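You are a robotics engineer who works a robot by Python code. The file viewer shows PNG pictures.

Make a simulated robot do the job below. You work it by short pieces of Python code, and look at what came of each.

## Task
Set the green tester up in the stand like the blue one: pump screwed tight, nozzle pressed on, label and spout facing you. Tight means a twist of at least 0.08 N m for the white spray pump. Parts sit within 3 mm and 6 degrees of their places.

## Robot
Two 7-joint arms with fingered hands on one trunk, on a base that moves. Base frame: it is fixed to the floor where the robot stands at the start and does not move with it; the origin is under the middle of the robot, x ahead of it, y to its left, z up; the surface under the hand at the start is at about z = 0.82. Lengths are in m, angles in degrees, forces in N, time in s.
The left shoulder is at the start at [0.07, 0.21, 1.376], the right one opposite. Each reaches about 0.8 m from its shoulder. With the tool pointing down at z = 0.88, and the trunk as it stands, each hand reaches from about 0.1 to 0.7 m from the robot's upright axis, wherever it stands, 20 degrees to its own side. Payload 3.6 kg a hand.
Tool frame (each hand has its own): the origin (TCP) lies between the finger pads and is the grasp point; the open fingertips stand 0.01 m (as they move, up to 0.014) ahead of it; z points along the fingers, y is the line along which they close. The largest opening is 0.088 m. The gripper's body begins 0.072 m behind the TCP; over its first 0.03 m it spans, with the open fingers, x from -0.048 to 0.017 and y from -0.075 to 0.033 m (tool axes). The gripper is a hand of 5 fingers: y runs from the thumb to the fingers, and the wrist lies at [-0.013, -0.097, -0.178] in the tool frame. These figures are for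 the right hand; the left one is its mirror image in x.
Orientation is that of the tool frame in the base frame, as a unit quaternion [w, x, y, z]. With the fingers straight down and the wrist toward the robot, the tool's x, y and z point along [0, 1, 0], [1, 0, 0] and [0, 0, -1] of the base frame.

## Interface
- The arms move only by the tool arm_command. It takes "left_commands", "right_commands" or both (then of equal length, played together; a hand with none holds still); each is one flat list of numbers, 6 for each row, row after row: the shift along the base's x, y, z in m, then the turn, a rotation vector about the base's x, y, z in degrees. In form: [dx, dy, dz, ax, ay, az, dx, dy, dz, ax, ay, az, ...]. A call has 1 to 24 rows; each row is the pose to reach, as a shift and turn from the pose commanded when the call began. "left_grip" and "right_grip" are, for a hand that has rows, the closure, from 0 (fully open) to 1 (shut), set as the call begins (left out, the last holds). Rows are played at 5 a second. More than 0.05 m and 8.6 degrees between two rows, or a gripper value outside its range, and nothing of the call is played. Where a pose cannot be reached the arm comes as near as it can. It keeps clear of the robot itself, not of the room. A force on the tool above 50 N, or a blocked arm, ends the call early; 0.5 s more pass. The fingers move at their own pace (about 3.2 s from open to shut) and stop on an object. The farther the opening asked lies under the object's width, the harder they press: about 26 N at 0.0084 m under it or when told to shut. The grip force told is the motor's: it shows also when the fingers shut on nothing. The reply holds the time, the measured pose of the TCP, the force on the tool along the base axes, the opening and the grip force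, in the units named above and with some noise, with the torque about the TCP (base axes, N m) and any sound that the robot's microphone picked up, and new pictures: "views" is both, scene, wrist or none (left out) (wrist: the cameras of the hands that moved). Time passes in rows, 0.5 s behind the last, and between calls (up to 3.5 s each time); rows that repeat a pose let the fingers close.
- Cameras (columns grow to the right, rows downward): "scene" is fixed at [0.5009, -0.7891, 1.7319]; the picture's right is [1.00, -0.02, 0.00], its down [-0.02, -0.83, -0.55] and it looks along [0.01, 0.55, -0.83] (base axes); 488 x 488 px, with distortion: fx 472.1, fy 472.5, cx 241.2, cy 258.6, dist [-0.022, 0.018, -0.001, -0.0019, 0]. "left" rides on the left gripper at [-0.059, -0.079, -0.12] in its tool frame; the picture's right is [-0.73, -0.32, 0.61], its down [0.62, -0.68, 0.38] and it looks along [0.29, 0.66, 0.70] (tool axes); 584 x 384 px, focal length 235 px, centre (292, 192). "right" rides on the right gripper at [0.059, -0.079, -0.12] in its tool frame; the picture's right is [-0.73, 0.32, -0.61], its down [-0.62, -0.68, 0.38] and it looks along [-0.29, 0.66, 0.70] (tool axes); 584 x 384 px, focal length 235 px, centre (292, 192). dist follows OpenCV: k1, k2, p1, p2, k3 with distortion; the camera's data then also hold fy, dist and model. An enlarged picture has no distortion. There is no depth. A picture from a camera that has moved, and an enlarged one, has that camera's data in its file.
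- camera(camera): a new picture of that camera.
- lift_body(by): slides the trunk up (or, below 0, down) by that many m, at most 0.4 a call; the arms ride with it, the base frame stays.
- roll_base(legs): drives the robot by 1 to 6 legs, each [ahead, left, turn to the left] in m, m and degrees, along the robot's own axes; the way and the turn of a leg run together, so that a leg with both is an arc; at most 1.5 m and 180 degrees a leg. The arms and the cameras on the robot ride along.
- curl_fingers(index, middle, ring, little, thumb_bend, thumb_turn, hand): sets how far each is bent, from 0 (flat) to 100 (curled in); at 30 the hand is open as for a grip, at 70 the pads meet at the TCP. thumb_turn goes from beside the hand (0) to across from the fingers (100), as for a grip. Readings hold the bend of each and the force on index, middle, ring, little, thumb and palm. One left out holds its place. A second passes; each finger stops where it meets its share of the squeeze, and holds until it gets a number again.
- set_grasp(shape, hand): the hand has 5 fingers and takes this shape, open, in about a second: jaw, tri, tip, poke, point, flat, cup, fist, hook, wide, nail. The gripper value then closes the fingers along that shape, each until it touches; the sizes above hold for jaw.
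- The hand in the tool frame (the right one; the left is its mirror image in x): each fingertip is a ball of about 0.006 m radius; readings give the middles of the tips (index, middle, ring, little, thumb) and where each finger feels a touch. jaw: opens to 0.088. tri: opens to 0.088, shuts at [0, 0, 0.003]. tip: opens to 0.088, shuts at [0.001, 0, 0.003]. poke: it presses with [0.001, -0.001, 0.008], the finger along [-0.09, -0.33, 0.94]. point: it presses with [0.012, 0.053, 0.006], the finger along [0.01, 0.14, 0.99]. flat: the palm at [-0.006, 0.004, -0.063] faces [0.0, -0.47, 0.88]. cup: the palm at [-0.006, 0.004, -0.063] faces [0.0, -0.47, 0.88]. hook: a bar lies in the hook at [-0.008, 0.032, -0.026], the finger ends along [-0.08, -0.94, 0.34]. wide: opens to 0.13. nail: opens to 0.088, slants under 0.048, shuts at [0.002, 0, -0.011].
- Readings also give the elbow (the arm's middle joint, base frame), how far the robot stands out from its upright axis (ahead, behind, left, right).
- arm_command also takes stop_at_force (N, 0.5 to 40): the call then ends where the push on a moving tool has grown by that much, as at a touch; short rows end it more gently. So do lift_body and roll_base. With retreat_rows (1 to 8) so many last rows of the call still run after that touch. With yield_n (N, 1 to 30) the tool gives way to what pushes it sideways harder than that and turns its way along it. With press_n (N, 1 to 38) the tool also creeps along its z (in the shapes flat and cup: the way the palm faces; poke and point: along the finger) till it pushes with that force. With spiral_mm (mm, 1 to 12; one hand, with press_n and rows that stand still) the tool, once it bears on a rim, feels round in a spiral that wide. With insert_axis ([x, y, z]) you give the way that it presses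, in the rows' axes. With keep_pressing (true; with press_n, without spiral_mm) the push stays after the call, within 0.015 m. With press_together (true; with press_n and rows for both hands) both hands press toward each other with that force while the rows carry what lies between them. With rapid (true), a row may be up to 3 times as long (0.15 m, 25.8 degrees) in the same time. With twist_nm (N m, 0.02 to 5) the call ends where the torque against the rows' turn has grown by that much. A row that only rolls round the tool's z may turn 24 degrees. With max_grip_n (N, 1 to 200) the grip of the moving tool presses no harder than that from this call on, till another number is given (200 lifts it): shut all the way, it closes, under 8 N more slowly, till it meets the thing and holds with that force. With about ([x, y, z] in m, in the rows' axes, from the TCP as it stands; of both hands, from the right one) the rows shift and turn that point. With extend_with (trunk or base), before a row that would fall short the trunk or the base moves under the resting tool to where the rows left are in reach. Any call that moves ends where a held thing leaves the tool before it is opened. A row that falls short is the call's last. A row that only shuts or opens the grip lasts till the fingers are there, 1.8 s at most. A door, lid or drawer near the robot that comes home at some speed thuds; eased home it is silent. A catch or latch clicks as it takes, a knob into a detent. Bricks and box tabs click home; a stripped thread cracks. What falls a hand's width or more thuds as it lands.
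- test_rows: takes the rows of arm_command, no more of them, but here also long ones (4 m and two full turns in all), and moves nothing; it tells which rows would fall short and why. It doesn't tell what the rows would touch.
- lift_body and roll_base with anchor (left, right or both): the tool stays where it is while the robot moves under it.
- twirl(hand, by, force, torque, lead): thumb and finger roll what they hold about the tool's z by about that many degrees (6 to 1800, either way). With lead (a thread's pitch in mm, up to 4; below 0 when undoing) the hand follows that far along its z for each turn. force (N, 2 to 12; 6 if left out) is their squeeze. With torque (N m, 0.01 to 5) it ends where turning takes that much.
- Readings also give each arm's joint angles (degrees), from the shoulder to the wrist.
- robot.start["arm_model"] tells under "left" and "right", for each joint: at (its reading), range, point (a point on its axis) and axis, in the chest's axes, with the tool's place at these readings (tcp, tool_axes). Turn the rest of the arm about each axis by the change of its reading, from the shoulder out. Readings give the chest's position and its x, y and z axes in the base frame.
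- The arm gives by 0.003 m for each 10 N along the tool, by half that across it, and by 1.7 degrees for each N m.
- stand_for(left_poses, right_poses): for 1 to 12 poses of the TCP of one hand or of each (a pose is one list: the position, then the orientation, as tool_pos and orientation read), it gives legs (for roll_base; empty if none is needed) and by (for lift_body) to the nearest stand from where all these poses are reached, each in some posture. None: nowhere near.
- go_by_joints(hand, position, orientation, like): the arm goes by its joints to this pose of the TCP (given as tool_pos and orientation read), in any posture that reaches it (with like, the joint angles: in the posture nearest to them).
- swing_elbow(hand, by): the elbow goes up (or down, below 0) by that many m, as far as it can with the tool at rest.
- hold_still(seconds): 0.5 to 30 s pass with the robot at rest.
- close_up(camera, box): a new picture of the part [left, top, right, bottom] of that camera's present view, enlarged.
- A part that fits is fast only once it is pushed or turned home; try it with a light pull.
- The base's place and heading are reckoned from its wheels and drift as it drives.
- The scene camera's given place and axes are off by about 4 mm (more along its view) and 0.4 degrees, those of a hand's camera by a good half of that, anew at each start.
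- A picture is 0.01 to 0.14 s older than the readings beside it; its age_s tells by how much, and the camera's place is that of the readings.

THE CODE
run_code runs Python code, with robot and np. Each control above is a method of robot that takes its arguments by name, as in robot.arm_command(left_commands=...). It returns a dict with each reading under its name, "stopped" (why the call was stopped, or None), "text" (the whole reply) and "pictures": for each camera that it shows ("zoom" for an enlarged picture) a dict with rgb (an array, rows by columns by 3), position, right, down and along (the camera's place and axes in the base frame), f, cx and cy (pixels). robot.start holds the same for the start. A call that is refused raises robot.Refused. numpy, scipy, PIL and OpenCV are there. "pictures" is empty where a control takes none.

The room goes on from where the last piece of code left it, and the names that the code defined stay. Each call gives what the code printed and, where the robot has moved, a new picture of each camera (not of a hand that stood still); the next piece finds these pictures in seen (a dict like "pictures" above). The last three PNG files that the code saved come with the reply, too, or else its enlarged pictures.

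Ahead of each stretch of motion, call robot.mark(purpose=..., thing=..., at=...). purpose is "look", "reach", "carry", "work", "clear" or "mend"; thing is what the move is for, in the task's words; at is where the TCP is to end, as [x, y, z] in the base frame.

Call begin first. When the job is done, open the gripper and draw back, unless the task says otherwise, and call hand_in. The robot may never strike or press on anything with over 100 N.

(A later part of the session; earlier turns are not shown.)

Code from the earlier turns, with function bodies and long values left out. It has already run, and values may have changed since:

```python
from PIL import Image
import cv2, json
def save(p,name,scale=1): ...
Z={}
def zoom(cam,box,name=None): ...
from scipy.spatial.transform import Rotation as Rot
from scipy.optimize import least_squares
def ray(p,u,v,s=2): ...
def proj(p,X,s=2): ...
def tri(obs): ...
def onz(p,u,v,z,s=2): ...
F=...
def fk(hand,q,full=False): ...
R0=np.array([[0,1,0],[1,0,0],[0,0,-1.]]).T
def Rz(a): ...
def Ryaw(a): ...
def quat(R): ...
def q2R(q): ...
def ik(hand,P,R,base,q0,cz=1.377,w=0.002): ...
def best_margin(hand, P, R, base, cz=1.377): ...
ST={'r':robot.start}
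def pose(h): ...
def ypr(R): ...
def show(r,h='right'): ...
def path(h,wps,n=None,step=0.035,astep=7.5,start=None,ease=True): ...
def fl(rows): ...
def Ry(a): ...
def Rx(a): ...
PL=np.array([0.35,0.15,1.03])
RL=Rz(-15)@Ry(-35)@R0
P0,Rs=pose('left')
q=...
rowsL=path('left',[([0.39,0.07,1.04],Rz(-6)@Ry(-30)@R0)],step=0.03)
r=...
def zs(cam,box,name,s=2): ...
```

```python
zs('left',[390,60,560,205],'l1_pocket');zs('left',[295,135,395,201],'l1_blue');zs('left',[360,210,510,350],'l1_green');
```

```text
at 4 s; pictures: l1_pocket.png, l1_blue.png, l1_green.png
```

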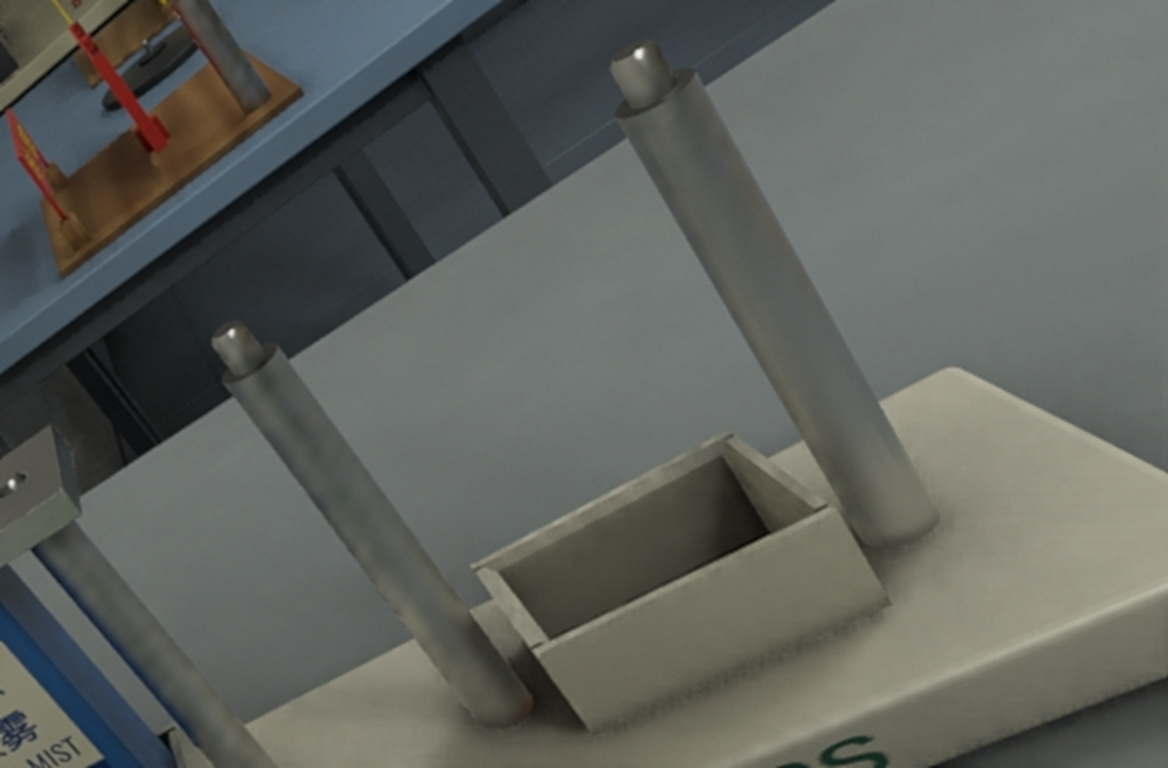

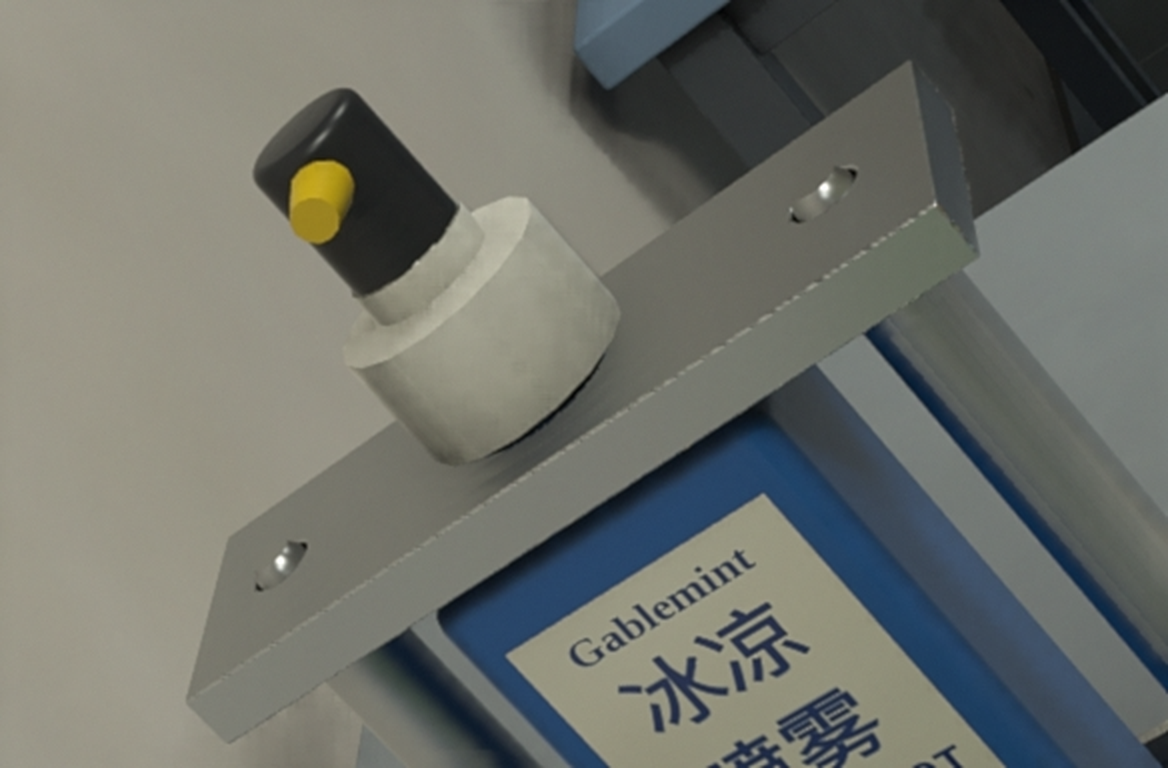

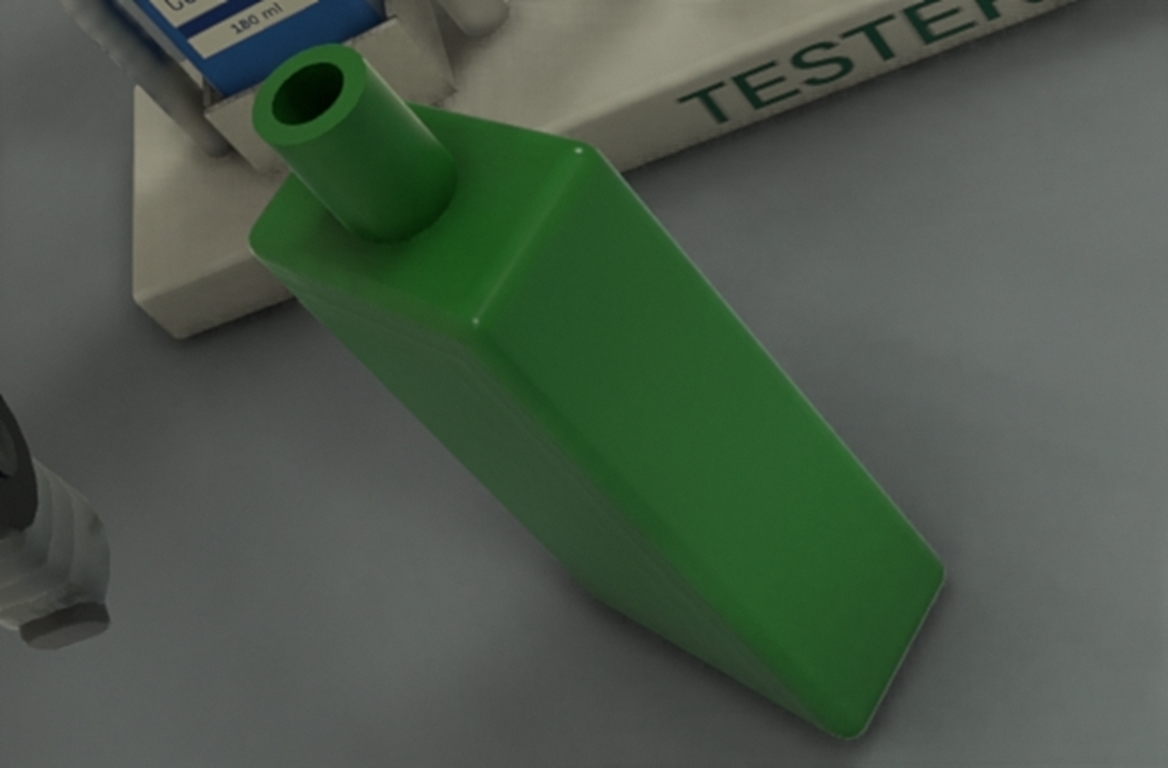

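```python
for k,z in Z.items():
    if 'cam' not in z: z['cam']={'s':'scene','r':'right','l':'left'}[k[0]]; z['t']=0.0
def add(view,**pts):
    for k,(u,v) in pts.items():
        F[k]=[o for o in F.get(k,[]) if o[0]!=view]+[(view,u,v)]
add('r1_plate',pl_h1=(461,165),pl_h0=(558,373),pl_h2=(659,584),pl_c1=(312,148),pl_c2=(547,58),pl_c3=(577,720),pl_c4=(797,587))
add('r_plate',pl_c4=(793,575))
add('r1_pump',noz=(360,529),peg=(177,561),blk_FRb=(609,462),blk_BLt=(971,100),nspout=(248,624),stem=(1070,238))
add('s_pump',noz=(309,495),peg=(227,399),blk_FRb=(487,750),blk_BLt=(769,460),nspout=(206,466),stem=(649,469))
add('r1_pocket',pinN=(564,338),pinF=(381,79),pk_FL=(337,382),pk_FR=(446,535),pk_BL=(498,368),pk_BR=(599,507),pk_FRb=(446,584),base_FR=(443,720))
add('s_pocket',pk_BR=(541,770))
add('l1_pocket',pinN=(633,54),pinF=(227,331),shN=(656,93),shF=(251,363),pk_FL=(535,653),pk_FR=(831,506),pk_BL=(472,567),pk_BR=(729,433),pk_FRb=(889,602),base_BR=(953,370))
add('r1_pocket',base_BR=(730,644));add('r_pocket',base_BR=(742,637))
add('l1_blue',bspout=(315,220),bpl_FR=(936,204),bpl_BR=(911,61),bpl_FL=(188,699),bpinN=(821,190))
add('l1_green',neck=(308,94))
def vkey(z): return (z['cam'],z['t']) if z['cam']!='scene' else None
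CAL={}
def corr(z,cal=None):
    cal=cal or CAL
    if isinstance(z,str): z=Z[z]
    A=np.array([z['right'],z['down'],z['along']]).T;p=np.array(z['position'],float)
    e=cal[z['cam']]+cal.get(vkey(z),0)
    p=p+A@e[:3];A=A@Rot.from_rotvec(e[3:]).as_matrix()
    if z['cam']=='scene' or z['t']==0:
        d=cal['drift'];B=Rz(np.degrees(d[2]));p=B@p+[d[0],d[1],0];A=B@A
    return dict(z,position=p,right=A[:,0],down=A[:,1],along=A[:,2])
LEVEL=[('pinN','pinF'),('pinN','bpinN'),('shN','shF'),('pk_FL','pk_FR'),('pk_FL','pk_BL'),('pk_FL','pk_BR'),('pl_h1','pl_h2'),('pl_c1','pl_c2'),('bpl_FR','bpl_FL')]
EXTRA=[]
def ba(verbose=True):
    global CAL,X
    names=[k for k in F if len({(Z[o[0]]['cam'],vkey(Z[o[0]])) for o in F[k]})>=2]
    views=sorted({o[0] for k in names for o in F[k]});vk=sorted({vkey(Z[v]) for v in views if vkey(Z[v])})
    sig={'scene':np.r_[.003,.003,.005,np.radians([.3]*3)],'right':np.r_[.0018,.0018,.003,np.radians([.18]*3)],'left':np.r_[.0018,.0018,.003,np.radians([.18]*3)],'drift':np.r_[.003,.003,np.radians(.3)]}
    for k in vk: sig[k]=np.r_[[.0003]*3,np.radians([.06]*3)]
    def unpack(x):
        cal={};i=0
        for k,s in sig.items(): cal[k]=x[i:i+len(s)]*s;i+=len(s)
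        return cal,x[i:].reshape(-1,3)/1000,i
    nc=sum(len(s) for s in sig.values())
    x0=np.r_[np.zeros(nc),np.ravel([tri(F[k])[0] for k in names])*1000]
    byv={v:[(j,o[1],o[2]) for j,k in enumerate(names) for o in F[k] if o[0]==v] for v in views}
    byv={v:np.array(a,float) for v,a in byv.items()}
    def f(x):
        cal,P,i=unpack(x);res=[x[:i]]
        for v,a in byv.items():
            res.append(((proj(corr(v,cal),P[a[:,0].astype(int)])-a[:,1:])/1.5).ravel())
        D=dict(zip(names,P))
        res.append([(D[a][2]-D[b][2])/0.0002 for a,b in LEVEL if a in D and b in D])
        for g in EXTRA: res.append(np.ravel(g(D)))
        return np.concatenate(res)
    s=least_squares(f,x0,loss='soft_l1',f_scale=2.5)
    CAL,P,i=unpack(s.x);X=dict(zip(names,P))
    C=np.linalg.inv(s.jac.T@s.jac);sd=np.sqrt(np.diag(C))[i:].reshape(-1,3)
    for k in sig: print(k,(CAL[k][:3]*1000).round(1),np.degrees(CAL[k][3:]).round(2))
    if verbose:
        for j,k in enumerate(names):
            if verbose is True or k in verbose: print('%-9s'%k,P[j],sd[j].round(1),[round(float(np.linalg.norm(proj(corr(o[0]),P[j])-o[1:])),1) for o in F[k]])
ba()
```

```text
scene [-3.5  1.6  1.2] [-0.1   0.35  0.04]
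right [ 1.4  1.7 -0.1] [ 0.1  -0.05  0.07]
left [-1.3  3.1  1.3] [-0.28 -0.18 -0.16]
drift [-0.6  1.1 -1.2] []
('left', 0.0) [-0.2  0.  -0.1] [ 0.01 -0.03  0.02]
('left', 3.9) [0.2 0.  0.1] [-0.04  0.01 -0.04]
('right', 0.0) [0.1 0.1 0.1] [ 0.02  0.02 -0.  ]
('right', 3.9) [-0.  -0.  -0.1] [-0.01 -0.02  0.01]
neck      [ 0.586  -0.0981  0.9678] [1.4 1.7 1.4] [0.8, 1.3, 0.5, 0.3]
pinN      [ 0.6799 -0.2893  0.9783] [1.4 1.5 1.4] [1.6, 1.6, 0.6, 2.0]
pinF      [ 0.7114 -0.2067  0.9784] [1.5 1.6 1.4] [0.2, 0.5, 0.8, 0.7, 2.0]
shN       [ 0.68   -0.2898  0.9682] [1.4 1.5 1.4] [0.7, 0.6, 1.0]
shF       [ 0.7116 -0.2071  0.9681] [1.5 1.6 1.4] [1.2, 1.7, 0.3]
bpinN     [ 0.734  -0.1489  0.978 ] [1.6 1.6 1.5] [1.5, 0.5, 1.6]
bpl_FR    [ 0.7088 -0.1538  0.9768] [1.6 1.6 1.4] [2.3, 0.6, 1.3]
bpl_BR    [ 0.7498 -0.1696  0.9769] [1.7 1.6 1.5] [0.5, 0.5, 0.4]
bpl_FL    [ 0.7508 -0.0456  0.9769] [1.8 1.8 1.5] [1.2, 0.5, 1.2]
bspout    [ 0.7341 -0.1014  1.0185] [1.6 1.7 1.4] [0.5, 0.8, 1.0]
pk_FL     [ 0.6853 -0.2113  0.8708] [1.5 1.6 1.6] [1.0, 0.6, 1.0, 0.2, 1.5]
pk_FR     [ 0.6634 -0.2687  0.871 ] [1.5 1.6 1.6] [2.2, 1.0, 0.9, 1.0, 4.4]
pk_BL     [ 0.729  -0.2281  0.8707] [1.7 1.6 1.6] [1.4, 2.0, 0.4, 0.7, 1.1]
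pk_FRb    [ 0.6637 -0.2688  0.8408] [1.5 1.6 1.7] [0.6, 5.9, 2.4, 1.5, 0.5]
pl_h1     [ 0.5811 -0.4914  0.8451] [1.4 1.6 1.7] [0.9, 0.4, 0.6]
pl_h2     [ 0.5366 -0.5679  0.8451] [1.4 1.8 1.7] [0.8, 0.8, 0.7]
pl_h0     [ 0.5589 -0.5296  0.8449] [1.4 1.7 1.8] [1.0, 0.8, 1.2]
pl_c1     [ 0.5691 -0.4688  0.8452] [1.4 1.6 1.7] [1.2, 0.4, 1.4]
pl_c2     [ 0.6068 -0.4909  0.8451] [1.4 1.7 1.7] [0.2, 1.2, 1.0]
pl_c3     [ 0.5108 -0.5691  0.8451] [1.4 1.8 1.8] [1.1, 1.2, 0.5]
lab_TL    [ 0.576  -0.1243  0.9316] [1.4 1.7 1.6] [0.5, 0.5]
lab_TR    [ 0.6124 -0.1077  0.9313] [1.5 1.7 1.6] [0.5, 0.4]
lab_BL    [ 0.5763 -0.1243  0.8615] [1.5 1.8 1.8] [0.4, 0.4]
lab_BR    [ 0.6128 -0.1073  0.8609] [1.5 1.8 1.8] [1.5, 1.6]
base_FR   [ 0.6233 -0.3043  0.8392] [1.4 1.5 1.7] [2.1, 2.3, 3.7, 1.2]
rail1     [ 0.5211 -0.4666  0.8348] [1.3 1.6 1.8] [0.0, 0.0]
rail2     [ 0.5047 -0.5096  0.8352] [1.4 1.7 1.8] [1.9, 2.6]
pl_c4     [ 0.5485 -0.591   0.8445] [1.5 1.9 2.2] [0.7, 0.8]
noz       [ 0.498  -0.6045  0.8435] [1.4 1.8 1.8] [0.3, 0.3]
peg       [ 0.4854 -0.5868  0.8308] [1.4 1.8 1.9] [0.7, 1.0]
blk_FRb   [ 0.5249 -0.6391  0.8239] [1.5 1.9 1.9] [0.3, 0.3]
blk_BLt   [ 0.5622 -0.6227  0.9441] [1.4 1.8 1.6] [0.3, 0.4]
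nspout    [ 0.482  -0.5987  0.8389] [1.4 1.8 1.9] [0.5, 0.7]
stem      [ 0.5431 -0.6306  0.978 ] [1.3 1.8 1.6] [0.5, 0.5]
pk_BR     [ 0.7077 -0.2856  0.8707] [1.6 1.6 1.6] [0.5, 1.8, 3.8]
base_BR   [ 0.7127 -0.3392  0.8392] [1.7 1.6 1.9] [0.3, 0.6, 0.9]
at 4 s; pictures: none, as the robot has not moved
```

```python
from PIL import ImageDraw
from scipy.spatial import ConvexHull
def greenmask(z):
    a=np.asarray(z['rgb']).astype(float)
    m=((a[...,1]>1.3*a[...,0])&(a[...,1]>1.3*a[...,2])).astype(np.uint8)
    n,l,st,_=cv2.connectedComponentsWithStats(m);return (l==1+np.argmax(st[1:,4])).astype(np.uint8)
SPH=Rot.random(400,random_state=1).apply([0,0,1.])
def circ(r,z,n=48,c=(0,0)): a=np.linspace(0,2*np.pi,n+1);return np.c_[c[0]+r*np.cos(a),c[1]+r*np.sin(a),np.full(n+1,z)]
def rbox(w,d,h,rr): return np.concatenate([np.array([sx*(w/2-rr),sy*(d/2-rr),zz])+rr*SPH for sx in(-1,1) for sy in(-1,1) for zz in(rr,h-rr)])
def sdf_hull(uv,pts):
    E=ConvexHull(uv).equations;return (pts@E[:,:2].T+E[:,2]).max(1)
def contour(z):
    c=max(cv2.findContours(cv2.resize(greenmask(z),None,fx=2,fy=2,interpolation=cv2.INTER_NEAREST),cv2.RETR_EXTERNAL,cv2.CHAIN_APPROX_NONE)[0],key=len)[:,0,:]+0.5
    return c[::6]
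vs=['s_green','r_green','l_green','l1_green'];CT={v:contour(Z[v]) for v in vs};CC={v:corr(v) for v in vs}
def f(x):
    x=x/1000;B=Rz(x[3]*1000);c=x[:3]
    body=rbox(x[4],x[5],x[6],x[7])@B.T+c;neck=np.r_[circ(x[8],x[6]),circ(x[8],x[9])]+c
    return np.concatenate([np.minimum(sdf_hull(proj(CC[v],body),CT[v]),sdf_hull(proj(CC[v],neck),CT[v])) for v in vs])
s=least_squares(f,[586,-98,815.5,25,52,38,124,3,11,152],loss='cauchy',f_scale=2,diff_step=1e-4);print(s.x,np.median(abs(s.fun)))
def overlay(v,polys,name=None,hulls=(),cam=None):
    z=cam or corr(v);im=Image.fromarray(np.asarray(z['rgb']).astype(np.uint8));im=im.resize((im.width*2,im.height*2),Image.LANCZOS);d=ImageDraw.Draw(im)
    for P in polys: d.line([tuple(p-.5) for p in proj(z,np.array(P))],fill=(255,0,0),width=1)
    for P in hulls:
        uv=proj(z,np.array(P));h=ConvexHull(uv).vertices;d.line([tuple(uv[i]-.5) for i in list(h)+[h[0]]],fill=(255,0,255),width=1)
    im.save((name or 'ov_'+v)+'.png')
# blue model
u=(X['pinF']-X['pinN']);u[2]=0;u/=np.linalg.norm(u);print(np.degrees(np.arctan2(u[1],u[0])))
cb=X['bpinN']+0.044*u;cb[2]=0
overlay('l1_blue',[circ(.017,.9785)+cb,circ(.017,.9985)+cb,circ(.0095,.9985)+cb,circ(.0095,1.0045)+cb,circ(.009,1.0245)+cb])
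overlay('r_blue',[circ(.017,.9785)+cb,circ(.017,.9985)+cb,circ(.0095,.9985)+cb,circ(.0095,1.0045)+cb,circ(.009,1.0245)+cb])
cp=X['stem']*[1,1,0]
overlay('r1_pump',[circ(.017,.944)+cp,circ(.017,.964)+cp,circ(.0095,.964)+cp,circ(.0095,.970)+cp,circ(.003,.970)+cp,circ(.002,.978)+cp])
```

```text
[586.2497 -98.1976 816.0527  24.3571  51.4116  37.5248 125.0601   3.3124  10.135  151.8785] 0.6613038852607076
69.18395126757075
at 4 s; pictures: ov_l1_blue.png, ov_r_blue.png, ov_r1_pump.png
```

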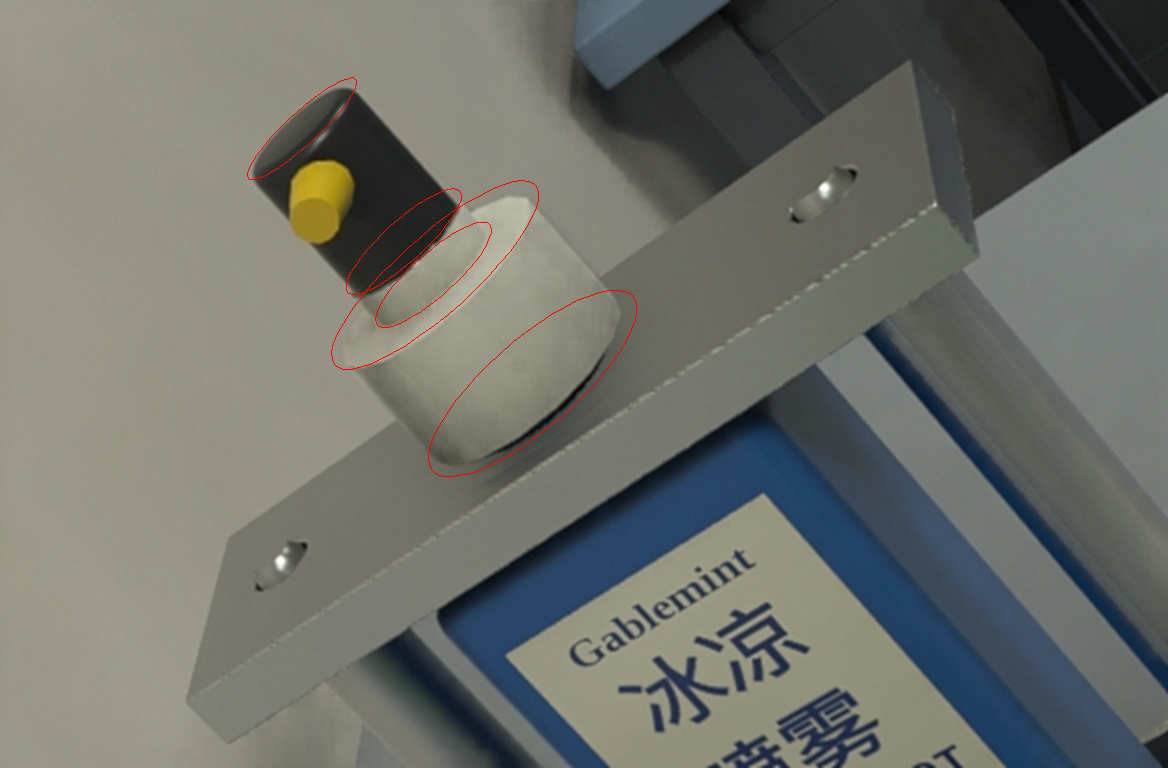

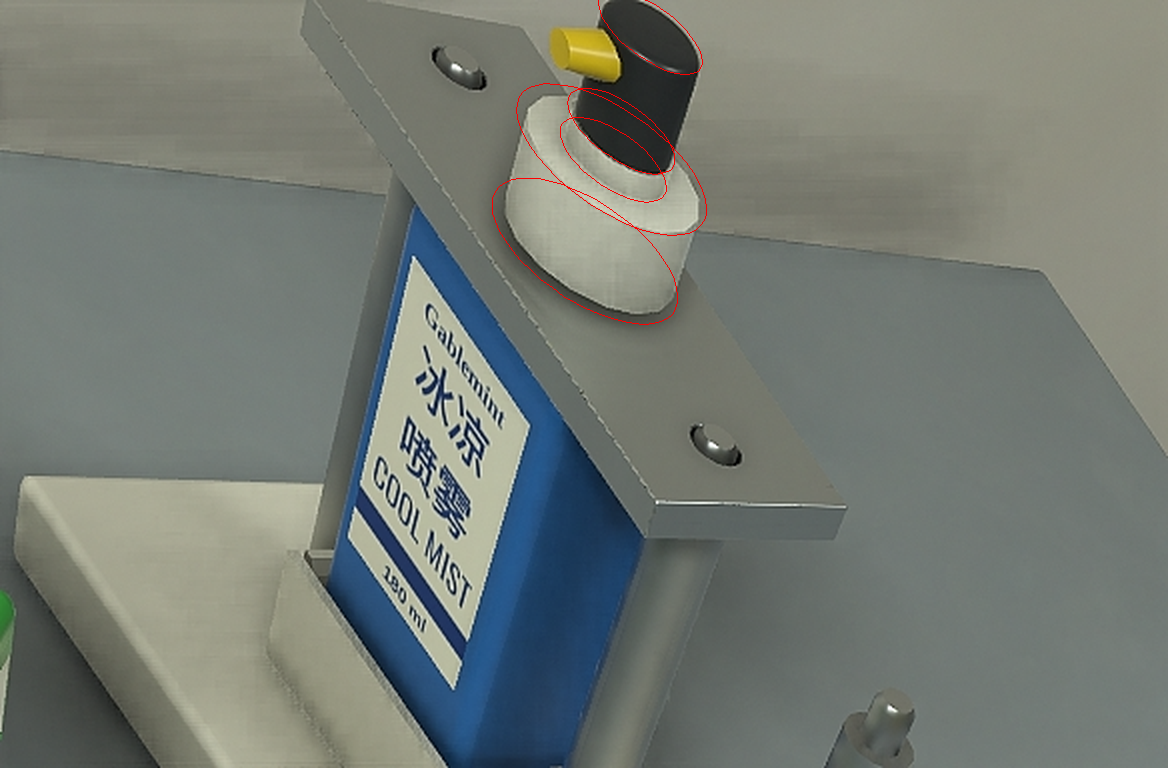

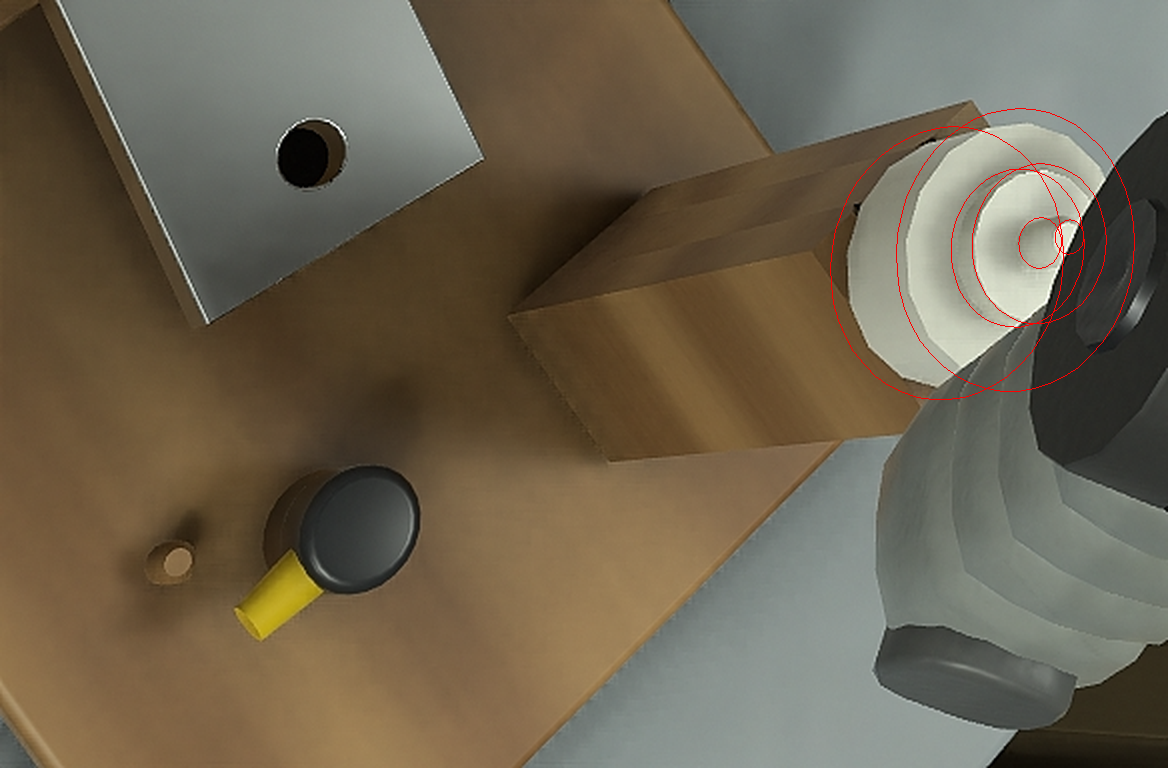

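```python
Rb=Ryaw(114.6);Pb=np.array([0.5862,-0.0982,0.926])+Rb@[0.006,0,0]
pre=Pb+[0,0,0.075]
rowsR=path('right',[([0.535,-0.27,1.10],Ryaw(62)),(pre,Rb)],step=0.04,astep=7.8)
rl=path('left',[([0.495,0.025,1.03],Rz(-15)@Ry(-35)@R0)],n=8)
rowsL=np.r_[rl,np.repeat(rl[-1:],len(rowsR)-len(rl),0)]
print(len(rowsR));t=robot.test_rows(left_commands=fl(rowsL),right_commands=fl(rowsR));print(t['text'])
if t['text'].startswith('every row'):
    robot.mark(purpose='reach',thing='green tester',at=list(Pb))
    r=show(robot.arm_command(left_commands=fl(rowsL),right_commands=fl(rowsR),right_grip=0.2));show(r,'left');print(r['right_elbow'],r['left_elbow'],r['chest position'])
```

```text
16
right hand would fall short: row 12, 13, 14, 15, 16 (row 12: joint 1, 2 at its end (1 is at the shoulder); short by 0.033 m and 8.0 degrees; another posture of the arm reaches the last pose; with extend_with the robot looks for a place from which the rows are in reach)
left fingertips at the last pose, as now bent (base frame): [[0.532, 0.012, 1.057], [0.537, 0.025, 1.057], [0.539, 0.039, 1.059], [0.532, 0.054, 1.071], [0.454, 0.038, 1.001]]
right fingertips at the last pose, as now bent (base frame): [[0.553, -0.056, 1.002], [0.565, -0.049, 1.001], [0.578, -0.044, 1.004], [0.591, -0.04, 1.02], [0.599, -0.144, 1.003]]
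at 4 s; pictures: scene
```

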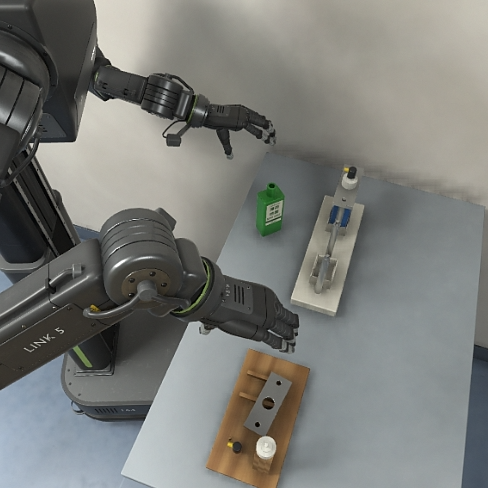

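```python
def tst(rows,h='right'):
    t=robot.test_rows(**{h+'_commands':fl(rows)})['text'];return t.split('\n')[0]
for via in [[([0.535,-0.27,1.08],30)],[([0.535,-0.35,1.06],20),([0.56,-0.18,1.02],60)],[([0.56,-0.36,1.10],15),([0.58,-0.19,1.03],55)],[([0.56,-0.27,1.06],45)]]:
    rows=path('right',[(p,Ryaw(y)) for p,y in via]+[(pre,Rb)],step=0.043,astep=8)
    print(via,len(rows),tst(rows))
```

```text
[([0.535, -0.27, 1.08], 30)] 22 right hand would fall short: row 4, 5, 6, 7, 12, 13, 14, 15, 16, 17, 18, 19, 20, 21, 22 (row 4: joint 4 at its end (1 is at the shoulder); short by 0.021 m and 2.0 degrees; another posture of the arm reaches the last pose; with extend_with the robot looks for a place from which the rows are in reach)
[([0.535, -0.35, 1.06], 20), ([0.56, -0.18, 1.02], 60)] 20 right hand would fall short: row 10, 11, 12, 13, 14, 15, 16, 17, 18, 19, 20 (row 10: joint 1, 2 at its end (1 is at the shoulder); short by 0.031 m and 7.0 degrees; another posture of the arm reaches the last pose; with extend_with the robot looks for a place from which the rows are in reach)
[([0.56, -0.36, 1.1], 15), ([0.58, -0.19, 1.03], 55)] 21 right hand would fall short: row 10, 11, 12, 13, 14, 15, 16, 17, 18, 19, 20, 21 (row 10: joint 1, 2 at its end (1 is at the shoulder); short by 0.01 m and 2.0 degrees; another posture of the arm reaches the last pose; with extend_with the robot looks for a place from which the rows are in reach)
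[([0.56, -0.27, 1.06], 45)] 18 right hand would fall short: row 10, 11, 12, 13, 14, 15, 16, 17, 18 (row 10: joint 1, 2 at its end (1 is at the shoulder); short by 0.009 m and 2.0 degrees; another posture of the arm reaches the last pose; with extend_with the robot looks for a place from which the rows are in reach)
at 4 s; pictures: scene
```

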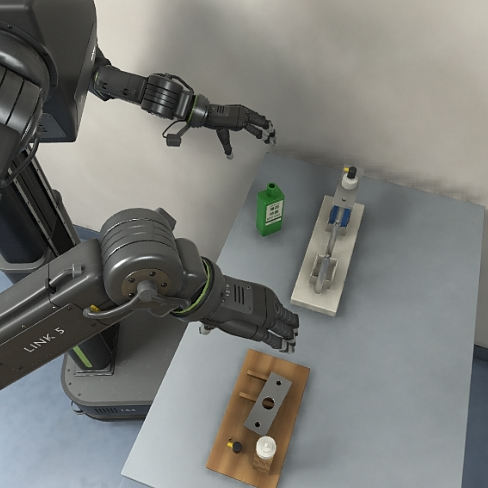

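```python
for via in [[([0.56,-0.40,1.15],70)],[([0.58,-0.42,1.17],50),([0.59,-0.25,1.1],95)],[([0.62,-0.36,1.15],50)],[([0.60,-0.30,1.15],70)]]:
    rows=path('right',[(p,Ryaw(y)) for p,y in via]+[(pre,Rb)],step=0.043,astep=8)
    print(via,len(rows),tst(rows))
def base(): c=ST['r']['chest position'];return (c[0],c[1],0.1)
q0=np.array(ST['r']['right_joint angles']);q1,e=ik('right',pre,Rb,base(),np.array([50,22,-70,84,86,-72,-64.]));print(q1,e)
for a in np.linspace(0,1,11):
    T,RR=fk('right',q0+(q1-q0)*a);print(T+ST['r']['chest position'],ypr(RR).round(0))
```

```text
[([0.56, -0.4, 1.15], 70)] 19 right hand would fall short: row 16, 17, 18, 19 (row 16: joint 1, 2 at its end (1 is at the shoulder); short by 0.036 m and 4.0 degrees; another posture of the arm reaches the last pose; with extend_with the robot looks for a place from which the rows are in reach)
[([0.58, -0.42, 1.17], 50), ([0.59, -0.25, 1.1], 95)] 18 right hand would fall short: row 14, 15, 16, 17, 18 (row 14: joint 1, 2 at its end (1 is at the shoulder); short by 0.013 m and 2.0 degrees; another posture of the arm reaches the last pose; with extend_with the robot looks for a place from which the rows are in reach)
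[([0.62, -0.36, 1.15], 50)] 16 right hand would fall short: row 12, 13, 14, 15, 16 (row 12: joint 1, 2 at its end (1 is at the shoulder); short by 0.023 m and 5.0 degrees; another posture of the arm reaches the last pose; with extend_with the robot looks for a place from which the rows are in reach)
[([0.6, -0.3, 1.15], 70)] 16 right hand would fall short: row 13, 14, 15, 16 (row 13: joint 1, 2 at its end (1 is at the shoulder); short by 0.035 m and 6.0 degrees; another posture of the arm reaches the last pose; with extend_with the robot looks for a place from which the rows are in reach)
[ 50.322   20.2446 -69.7835  84.6084  85.3682 -70.8998 -62.4857] 4.7645761794104995e-06
[ 0.5122 -0.5395  1.2058] [ 0. -0.  0.]
[ 0.5186 -0.5263  1.1641] [6. 2. 5.]
[ 0.5299 -0.4976  1.1243] [13.  3. 11.]
[ 0.5448 -0.4547  1.09  ] [23.  2. 16.]
[ 0.5606 -0.4003  1.0634] [33. -1. 19.]
[ 0.5742 -0.3386  1.0451] [45. -5. 20.]
[ 0.5829 -0.2747  1.0338] [58. -8. 19.]
[ 0.5856 -0.2141  1.0266] [ 72. -10.  15.]
[ 0.5834 -0.1621  1.02  ] [ 86. -10.  10.]
[ 0.58   -0.1234  1.0114] [101.  -6.   5.]
[ 0.5808 -0.1014  0.9999] [115.  -0.   0.]
at 4 s; pictures: scene
```

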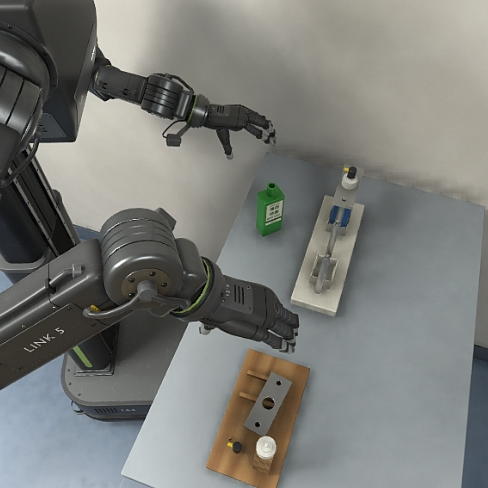

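```python
robot.mark(purpose='clear',thing='green tester',at=[0.495,0.025,1.03])
r=show(robot.arm_command(left_commands=fl(path('left',[([0.495,0.025,1.03],Rz(-15)@Ry(-35)@R0)],n=5))),'left');print(r['left_elbow'])
pre=Pb+[0,0,0.085]
if r['stopped'] is None:
    robot.mark(purpose='reach',thing='green tester',at=[float(x) for x in Pb])
    r=show(robot.go_by_joints(hand='right',position=[float(x) for x in pre],orientation=[float(x) for x in quat(Rb)],like=[51,21,-70,86,86,-71,-61]));print(r['right_elbow'],r['chest position'])
```

```text
t 5.5 stopped: None
 pos [0.4936, 0.0259, 1.031] ypr [-15.05 -34.97  -0.12] F [-0.3, -0.2, -0.3] T [0.02, -0.01, 0.01]
 w 0.0879 gf 0.0 ff [0.0, 0.0, 0.1, 0.0, 0.0, 0.1] q [-35.4, 40.8, -22.6, 136.8, -43.9, -30.7, 64.9]
{"left joints allow a turn about the tool's z of": [70.0, -70.0]}
[0.1026, 0.277, 1.1669]
t 9.4 stopped: None
 pos [0.5812, -0.1004, 1.0107] ypr [114.49   0.     0.  ] F [1.1, 0.2, 1.1] T [-0.01, -0.04, -0.02]
 w 0.088 gf 0.0 ff [0.0, 0.0, 0.0, 0.1, 0.0, 0.1] q [53.5, 21.5, -72.9, 86.4, 87.9, -69.3, -60.8]
[0.4614, -0.4215, 1.2089] [0.1535, -0.1252, 1.3761]
at 9 s; pictures: scene, right, left
```

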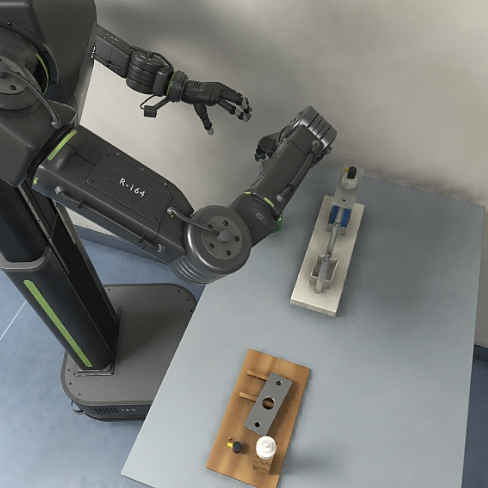

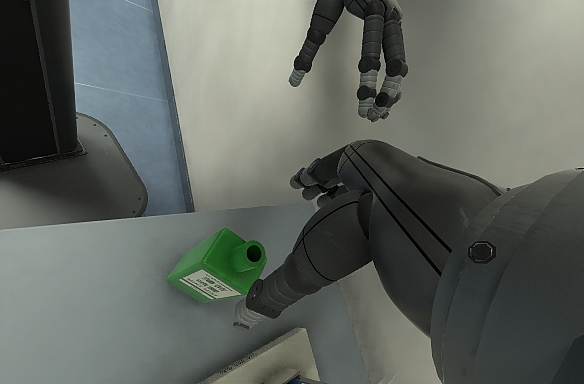

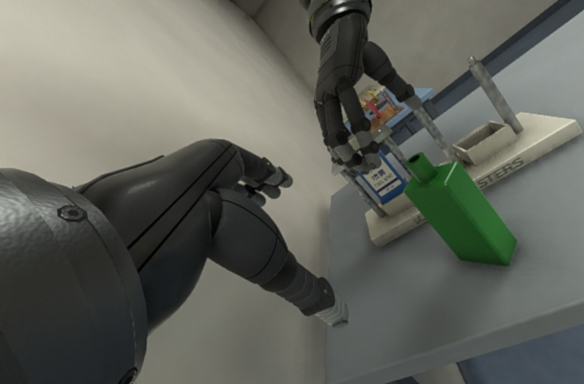

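```python
zs('right',[155,220,285,310],'r2_green');zs('left',[400,45,560,180],'l2_pocket');zs('left',[300,0,460,190],'l2_hand');
```

```text
at 9 s; pictures: r2_green.png, l2_pocket.png, l2_hand.png
```

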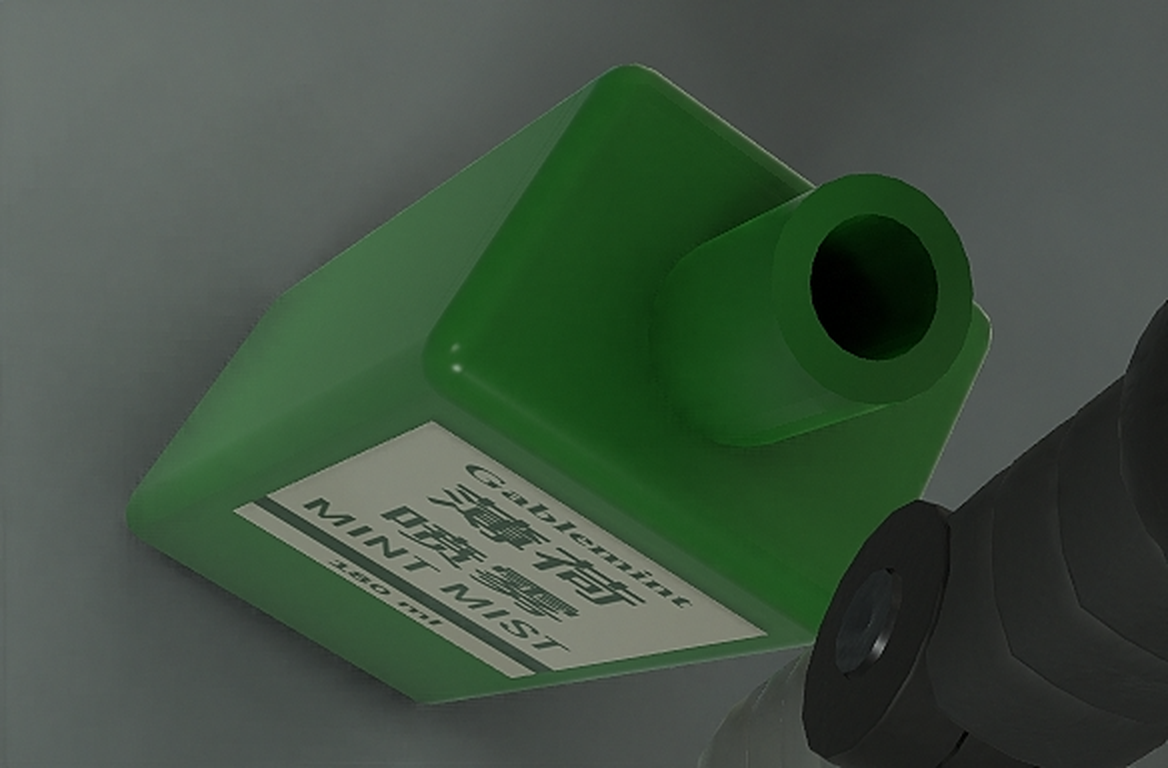

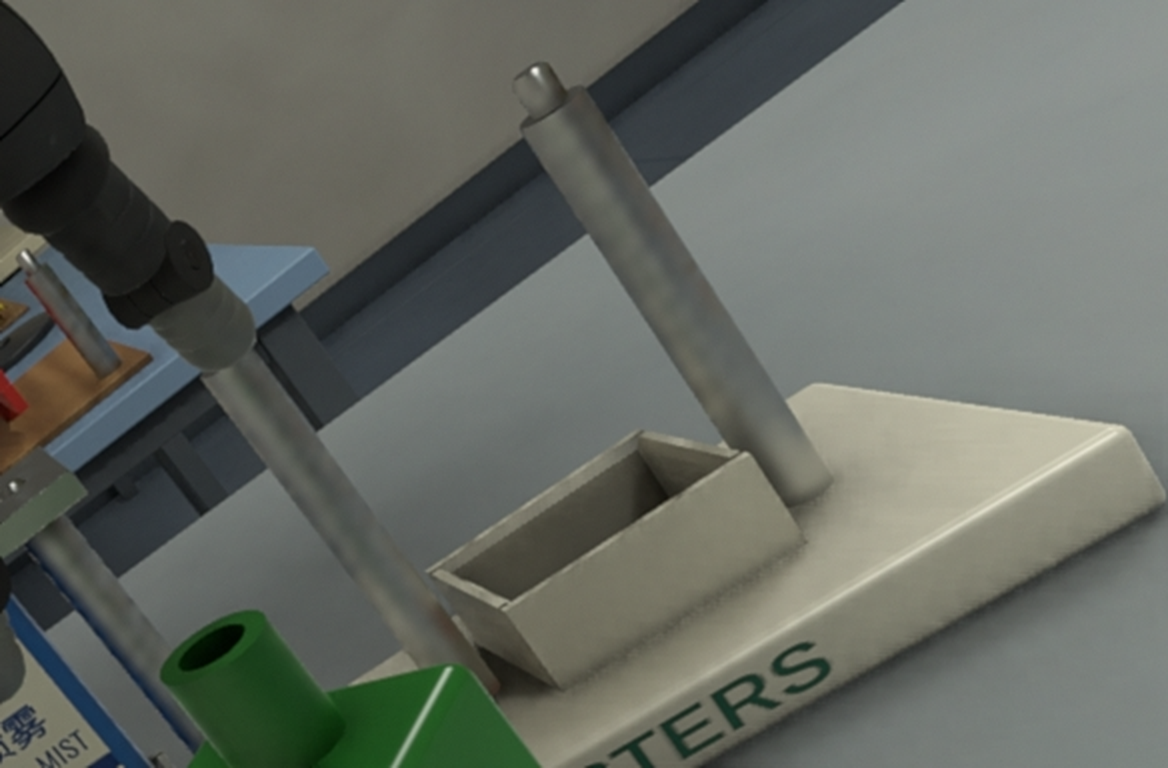

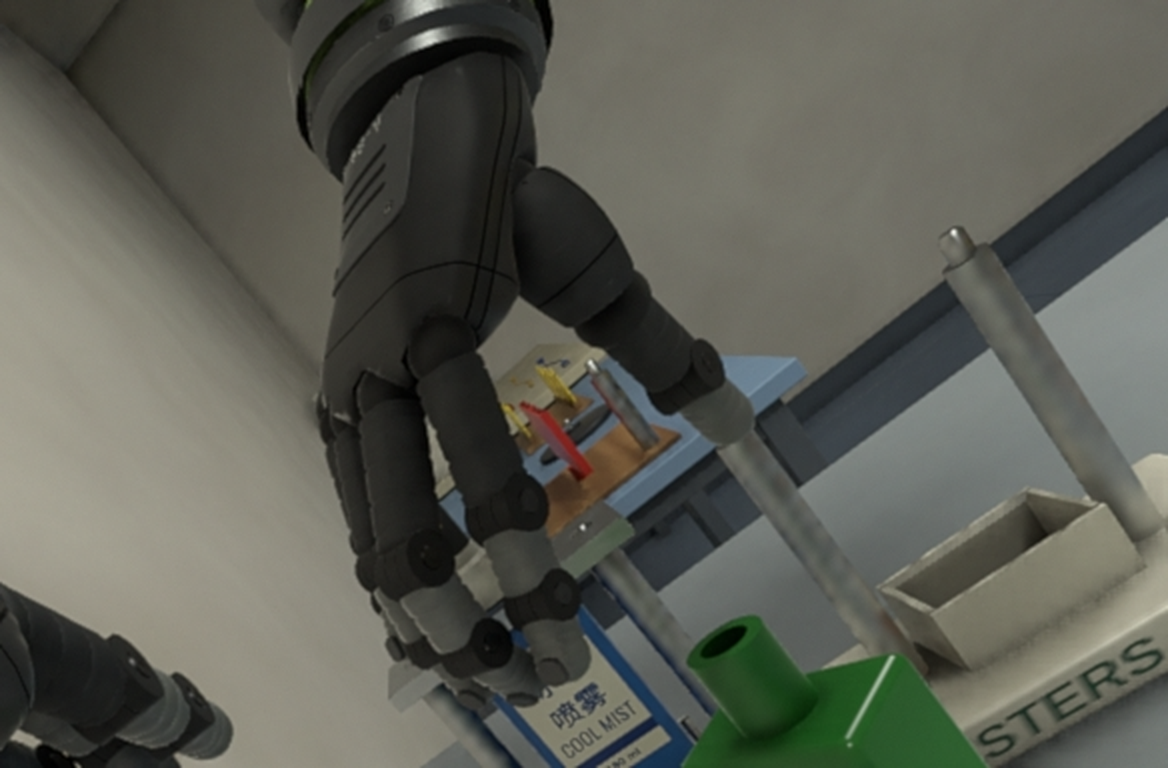

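```python
add('r2_green',neck=(874,287),lab_TL=(434,421),lab_TR=(768,634),lab_BL=(233,511),lab_BR=(513,678))
add('l2_pocket',neck=(212,646),pinN=(528,74),shN=(552,107),pk_FL=(503,611),pk_FR=(749,451),pk_BL=(428,572),pk_BR=(642,430),pk_FRb=(804,540),base_FR=(1117,428),base_BR=(815,384))
ba()
```

```text
scene [-2.7  1.9  2.9] [-0.1   0.24  0.14]
right [2.4 1.6 0.2] [-0.01 -0.12  0.03]
left [-0.1  2.1  0.4] [-0.21 -0.07 -0.16]
drift [-0.4  0.6 -0.9] []
('left', 0.0) [-0.3  0.1 -0.1] [-0.   -0.04  0.03]
('left', 3.9) [ 0.1 -0.2  0.4] [-0.03 -0.03 -0.08]
('left', 9.4) [ 0.1  0.2 -0.2] [0.02 0.06 0.03]
('right', 0.0) [0.1 0.1 0.1] [0.02 0.03 0.01]
('right', 3.9) [-0.1  0.  -0.1] [-0.02 -0.04  0.  ]
('right', 9.4) [ 0.  -0.1 -0. ] [-0.01 -0.01 -0.01]
neck      [ 0.585  -0.1005  0.9688] [0.7 0.7 1.2] [0.4, 2.1, 0.9, 1.7, 1.3, 2.0]
pinN      [ 0.6786 -0.2909  0.9792] [0.8 0.6 1.3] [1.4, 1.6, 0.8, 3.2, 1.1]
pinF      [ 0.7099 -0.2086  0.9793] [0.9 0.7 1.3] [0.2, 0.5, 0.9, 0.9, 2.1]
shN       [ 0.6787 -0.2913  0.969 ] [0.8 0.7 1.3] [1.0, 1.0, 1.6, 1.6]
shF       [ 0.7102 -0.209   0.969 ] [0.9 0.7 1.3] [1.1, 1.8, 0.4]
bpinN     [ 0.7324 -0.151   0.9789] [1.  0.8 1.3] [1.7, 0.6, 1.6]
bpl_FR    [ 0.7073 -0.1559  0.9776] [0.9 0.8 1.3] [2.3, 0.5, 1.2]
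bpl_BR    [ 0.7482 -0.1717  0.9777] [1.  0.8 1.3] [0.3, 0.3, 0.3]
bpl_FL    [ 0.7492 -0.0482  0.9777] [1.1 1.  1.3] [1.4, 0.7, 1.1]
bspout    [ 0.7327 -0.1037  1.0191] [1.  0.9 1.3] [0.5, 0.7, 0.9]
pk_FL     [ 0.6837 -0.2132  0.8723] [0.9 0.7 1.3] [1.4, 0.9, 1.8, 0.1, 1.3, 1.7]
pk_FR     [ 0.6618 -0.2705  0.8725] [0.8 0.6 1.3] [2.2, 1.0, 0.6, 0.8, 4.6, 1.0]
pk_BL     [ 0.7272 -0.23    0.8721] [1.  0.7 1.4] [1.5, 2.1, 0.5, 0.7, 1.2, 1.5]
pk_FRb    [ 0.6621 -0.2705  0.8427] [0.8 0.6 1.4] [0.2, 5.4, 2.6, 1.8, 0.2, 1.8]
pl_h1     [ 0.5798 -0.4922  0.847 ] [0.8 0.8 1.5] [0.9, 0.5, 0.6]
pl_h2     [ 0.5355 -0.5684  0.847 ] [0.8 0.9 1.5] [0.9, 0.8, 0.7]
pl_h0     [ 0.5577 -0.5302  0.8468] [0.8 0.8 1.5] [1.0, 0.8, 1.1]
pl_c1     [ 0.5679 -0.4697  0.847 ] [0.7 0.7 1.5] [1.3, 0.3, 1.4]
pl_c2     [ 0.6054 -0.4917  0.847 ] [0.8 0.8 1.5] [0.2, 1.3, 1.0]
pl_c3     [ 0.5097 -0.5695  0.8471] [0.8 0.9 1.5] [1.2, 1.2, 0.6]
lab_TL    [ 0.5748 -0.1265  0.9331] [0.6 0.7 1.3] [0.7, 0.7, 0.5]
lab_TR    [ 0.6114 -0.1098  0.9324] [0.8 0.8 1.4] [0.9, 0.9, 0.6]
lab_BL    [ 0.5749 -0.1266  0.8633] [0.6 0.7 1.4] [1.1, 0.8, 1.1]
lab_BR    [ 0.6115 -0.1096  0.8624] [0.8 0.8 1.5] [1.6, 1.9, 0.4]
base_FR   [ 0.6218 -0.3059  0.8411] [0.8 0.6 1.3] [2.2, 2.6, 4.1, 1.2, 1.0]
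rail1     [ 0.52   -0.4675  0.8368] [0.7 0.7 1.5] [0.0, 0.1]
rail2     [ 0.5036 -0.5103  0.8372] [0.7 0.8 1.6] [1.8, 2.6]
pl_c4     [ 0.5473 -0.5914  0.8464] [1.  1.1 2. ] [0.6, 0.7]
noz       [ 0.497  -0.6049  0.8456] [0.8 1.  1.6] [0.3, 0.4]
peg       [ 0.4844 -0.5872  0.833 ] [0.8 0.9 1.7] [0.7, 0.9]
blk_FRb   [ 0.5238 -0.6393  0.8261] [0.9 1.1 1.7] [0.3, 0.4]
blk_BLt   [ 0.5612 -0.623   0.9457] [0.9 1.  1.5] [0.4, 0.5]
nspout    [ 0.481  -0.5991  0.8411] [0.8 1.  1.7] [0.5, 0.6]
stem      [ 0.5423 -0.6308  0.9794] [0.8 1.  1.4] [0.4, 0.4]
pk_BR     [ 0.7057 -0.2874  0.8721] [0.9 0.7 1.4] [1.0, 2.9, 2.9, 3.9]
base_BR   [ 0.7108 -0.3406  0.8411] [1.  0.8 1.5] [0.8, 0.8, 1.0, 1.4]
at 9 s; pictures: none, as the robot has not moved
```

```python
Rb=Ryaw(114.7);Pb=np.array([0.585,-0.1005,0.926])+Rb@[0.006,0,0]
def L(x): return [float(a) for a in x]
robot.mark(purpose='reach',thing='green tester',at=L(Pb))
rows=path('right',[(Pb,Rb)],n=8);print(tst(rows))
r=show(robot.arm_command(right_commands=fl(rows),right_grip=0.33));print(r['right_fingertips'])
if r['stopped'] is None and max(r['right_finger forces'])<0.5 and np.linalg.norm(pose('right')[0]-Pb)<0.002:
    r=show(robot.arm_command(right_commands=[0]*6,right_grip=0.68,max_grip_n=16));print(r['right_fingertips'],r['right_bend'])
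```

```text
every row is in reach
t 11.4 stopped: None
 pos [0.5795, -0.1036, 0.9263] ypr [115.07  -0.11  -0.02] F [0.2, -0.2, -0.2] T [-0.01, 0.0, 0.0]
 w 0.0603 gf 0.2 ff [0.0, 0.1, 0.0, 0.1, 0.2, 0.0] q [47.0, 17.5, -74.2, 73.5, 86.4, -64.4, -72.6]
{"right joints allow a turn about the tool's z of": [130.0, -70.0]}
[[0.0045, 0.0359, 0.0039], [-0.0088, 0.0349, 0.0033], [-0.023, 0.0353, 0.0], [-0.0354, 0.0374, -0.011], [-0.0004, -0.0363, 0.0023]]
t 13.1 stopped: None
 pos [0.5794, -0.1037, 0.9261] ypr [115.07  -0.02   0.11] F [-0.4, 0.0, -0.1] T [-0.05, -0.01, 0.0]
 w 0.0301 gf 9.2 ff [7.8, 3.5, 1.3, 0.8, 12.9, 0.1] q [47.0, 17.5, -74.2, 73.5, 86.4, -64.5, -72.6]
{'left_mean force': [0.02, 0.04, -0.06], 'right_mean force': [-0.1, 0.01, 0.09], 'right_touch': [[0.0048, 0.0182, 0.0037], [-0.0086, 0.017, 0.0032], [-0.023, 0.0163, -0.0002], [-0.0331, 0.0163, -0.0104], [0.0016, -0.0193, 0.0019]], "right joints allow a turn about the tool's z of": [130.0, -70.0]}
[[0.005, 0.0216, 0.0044], [-0.0103, 0.0206, 0.0035], [-0.024, 0.0212, 0.0], [-0.036, 0.0183, -0.0102], [0.0005, -0.0243, 0.0031]] [56.0, 56.0, 57.0, 60.0, 55.0, 100.0]
at 13 s; pictures: scene, right
```

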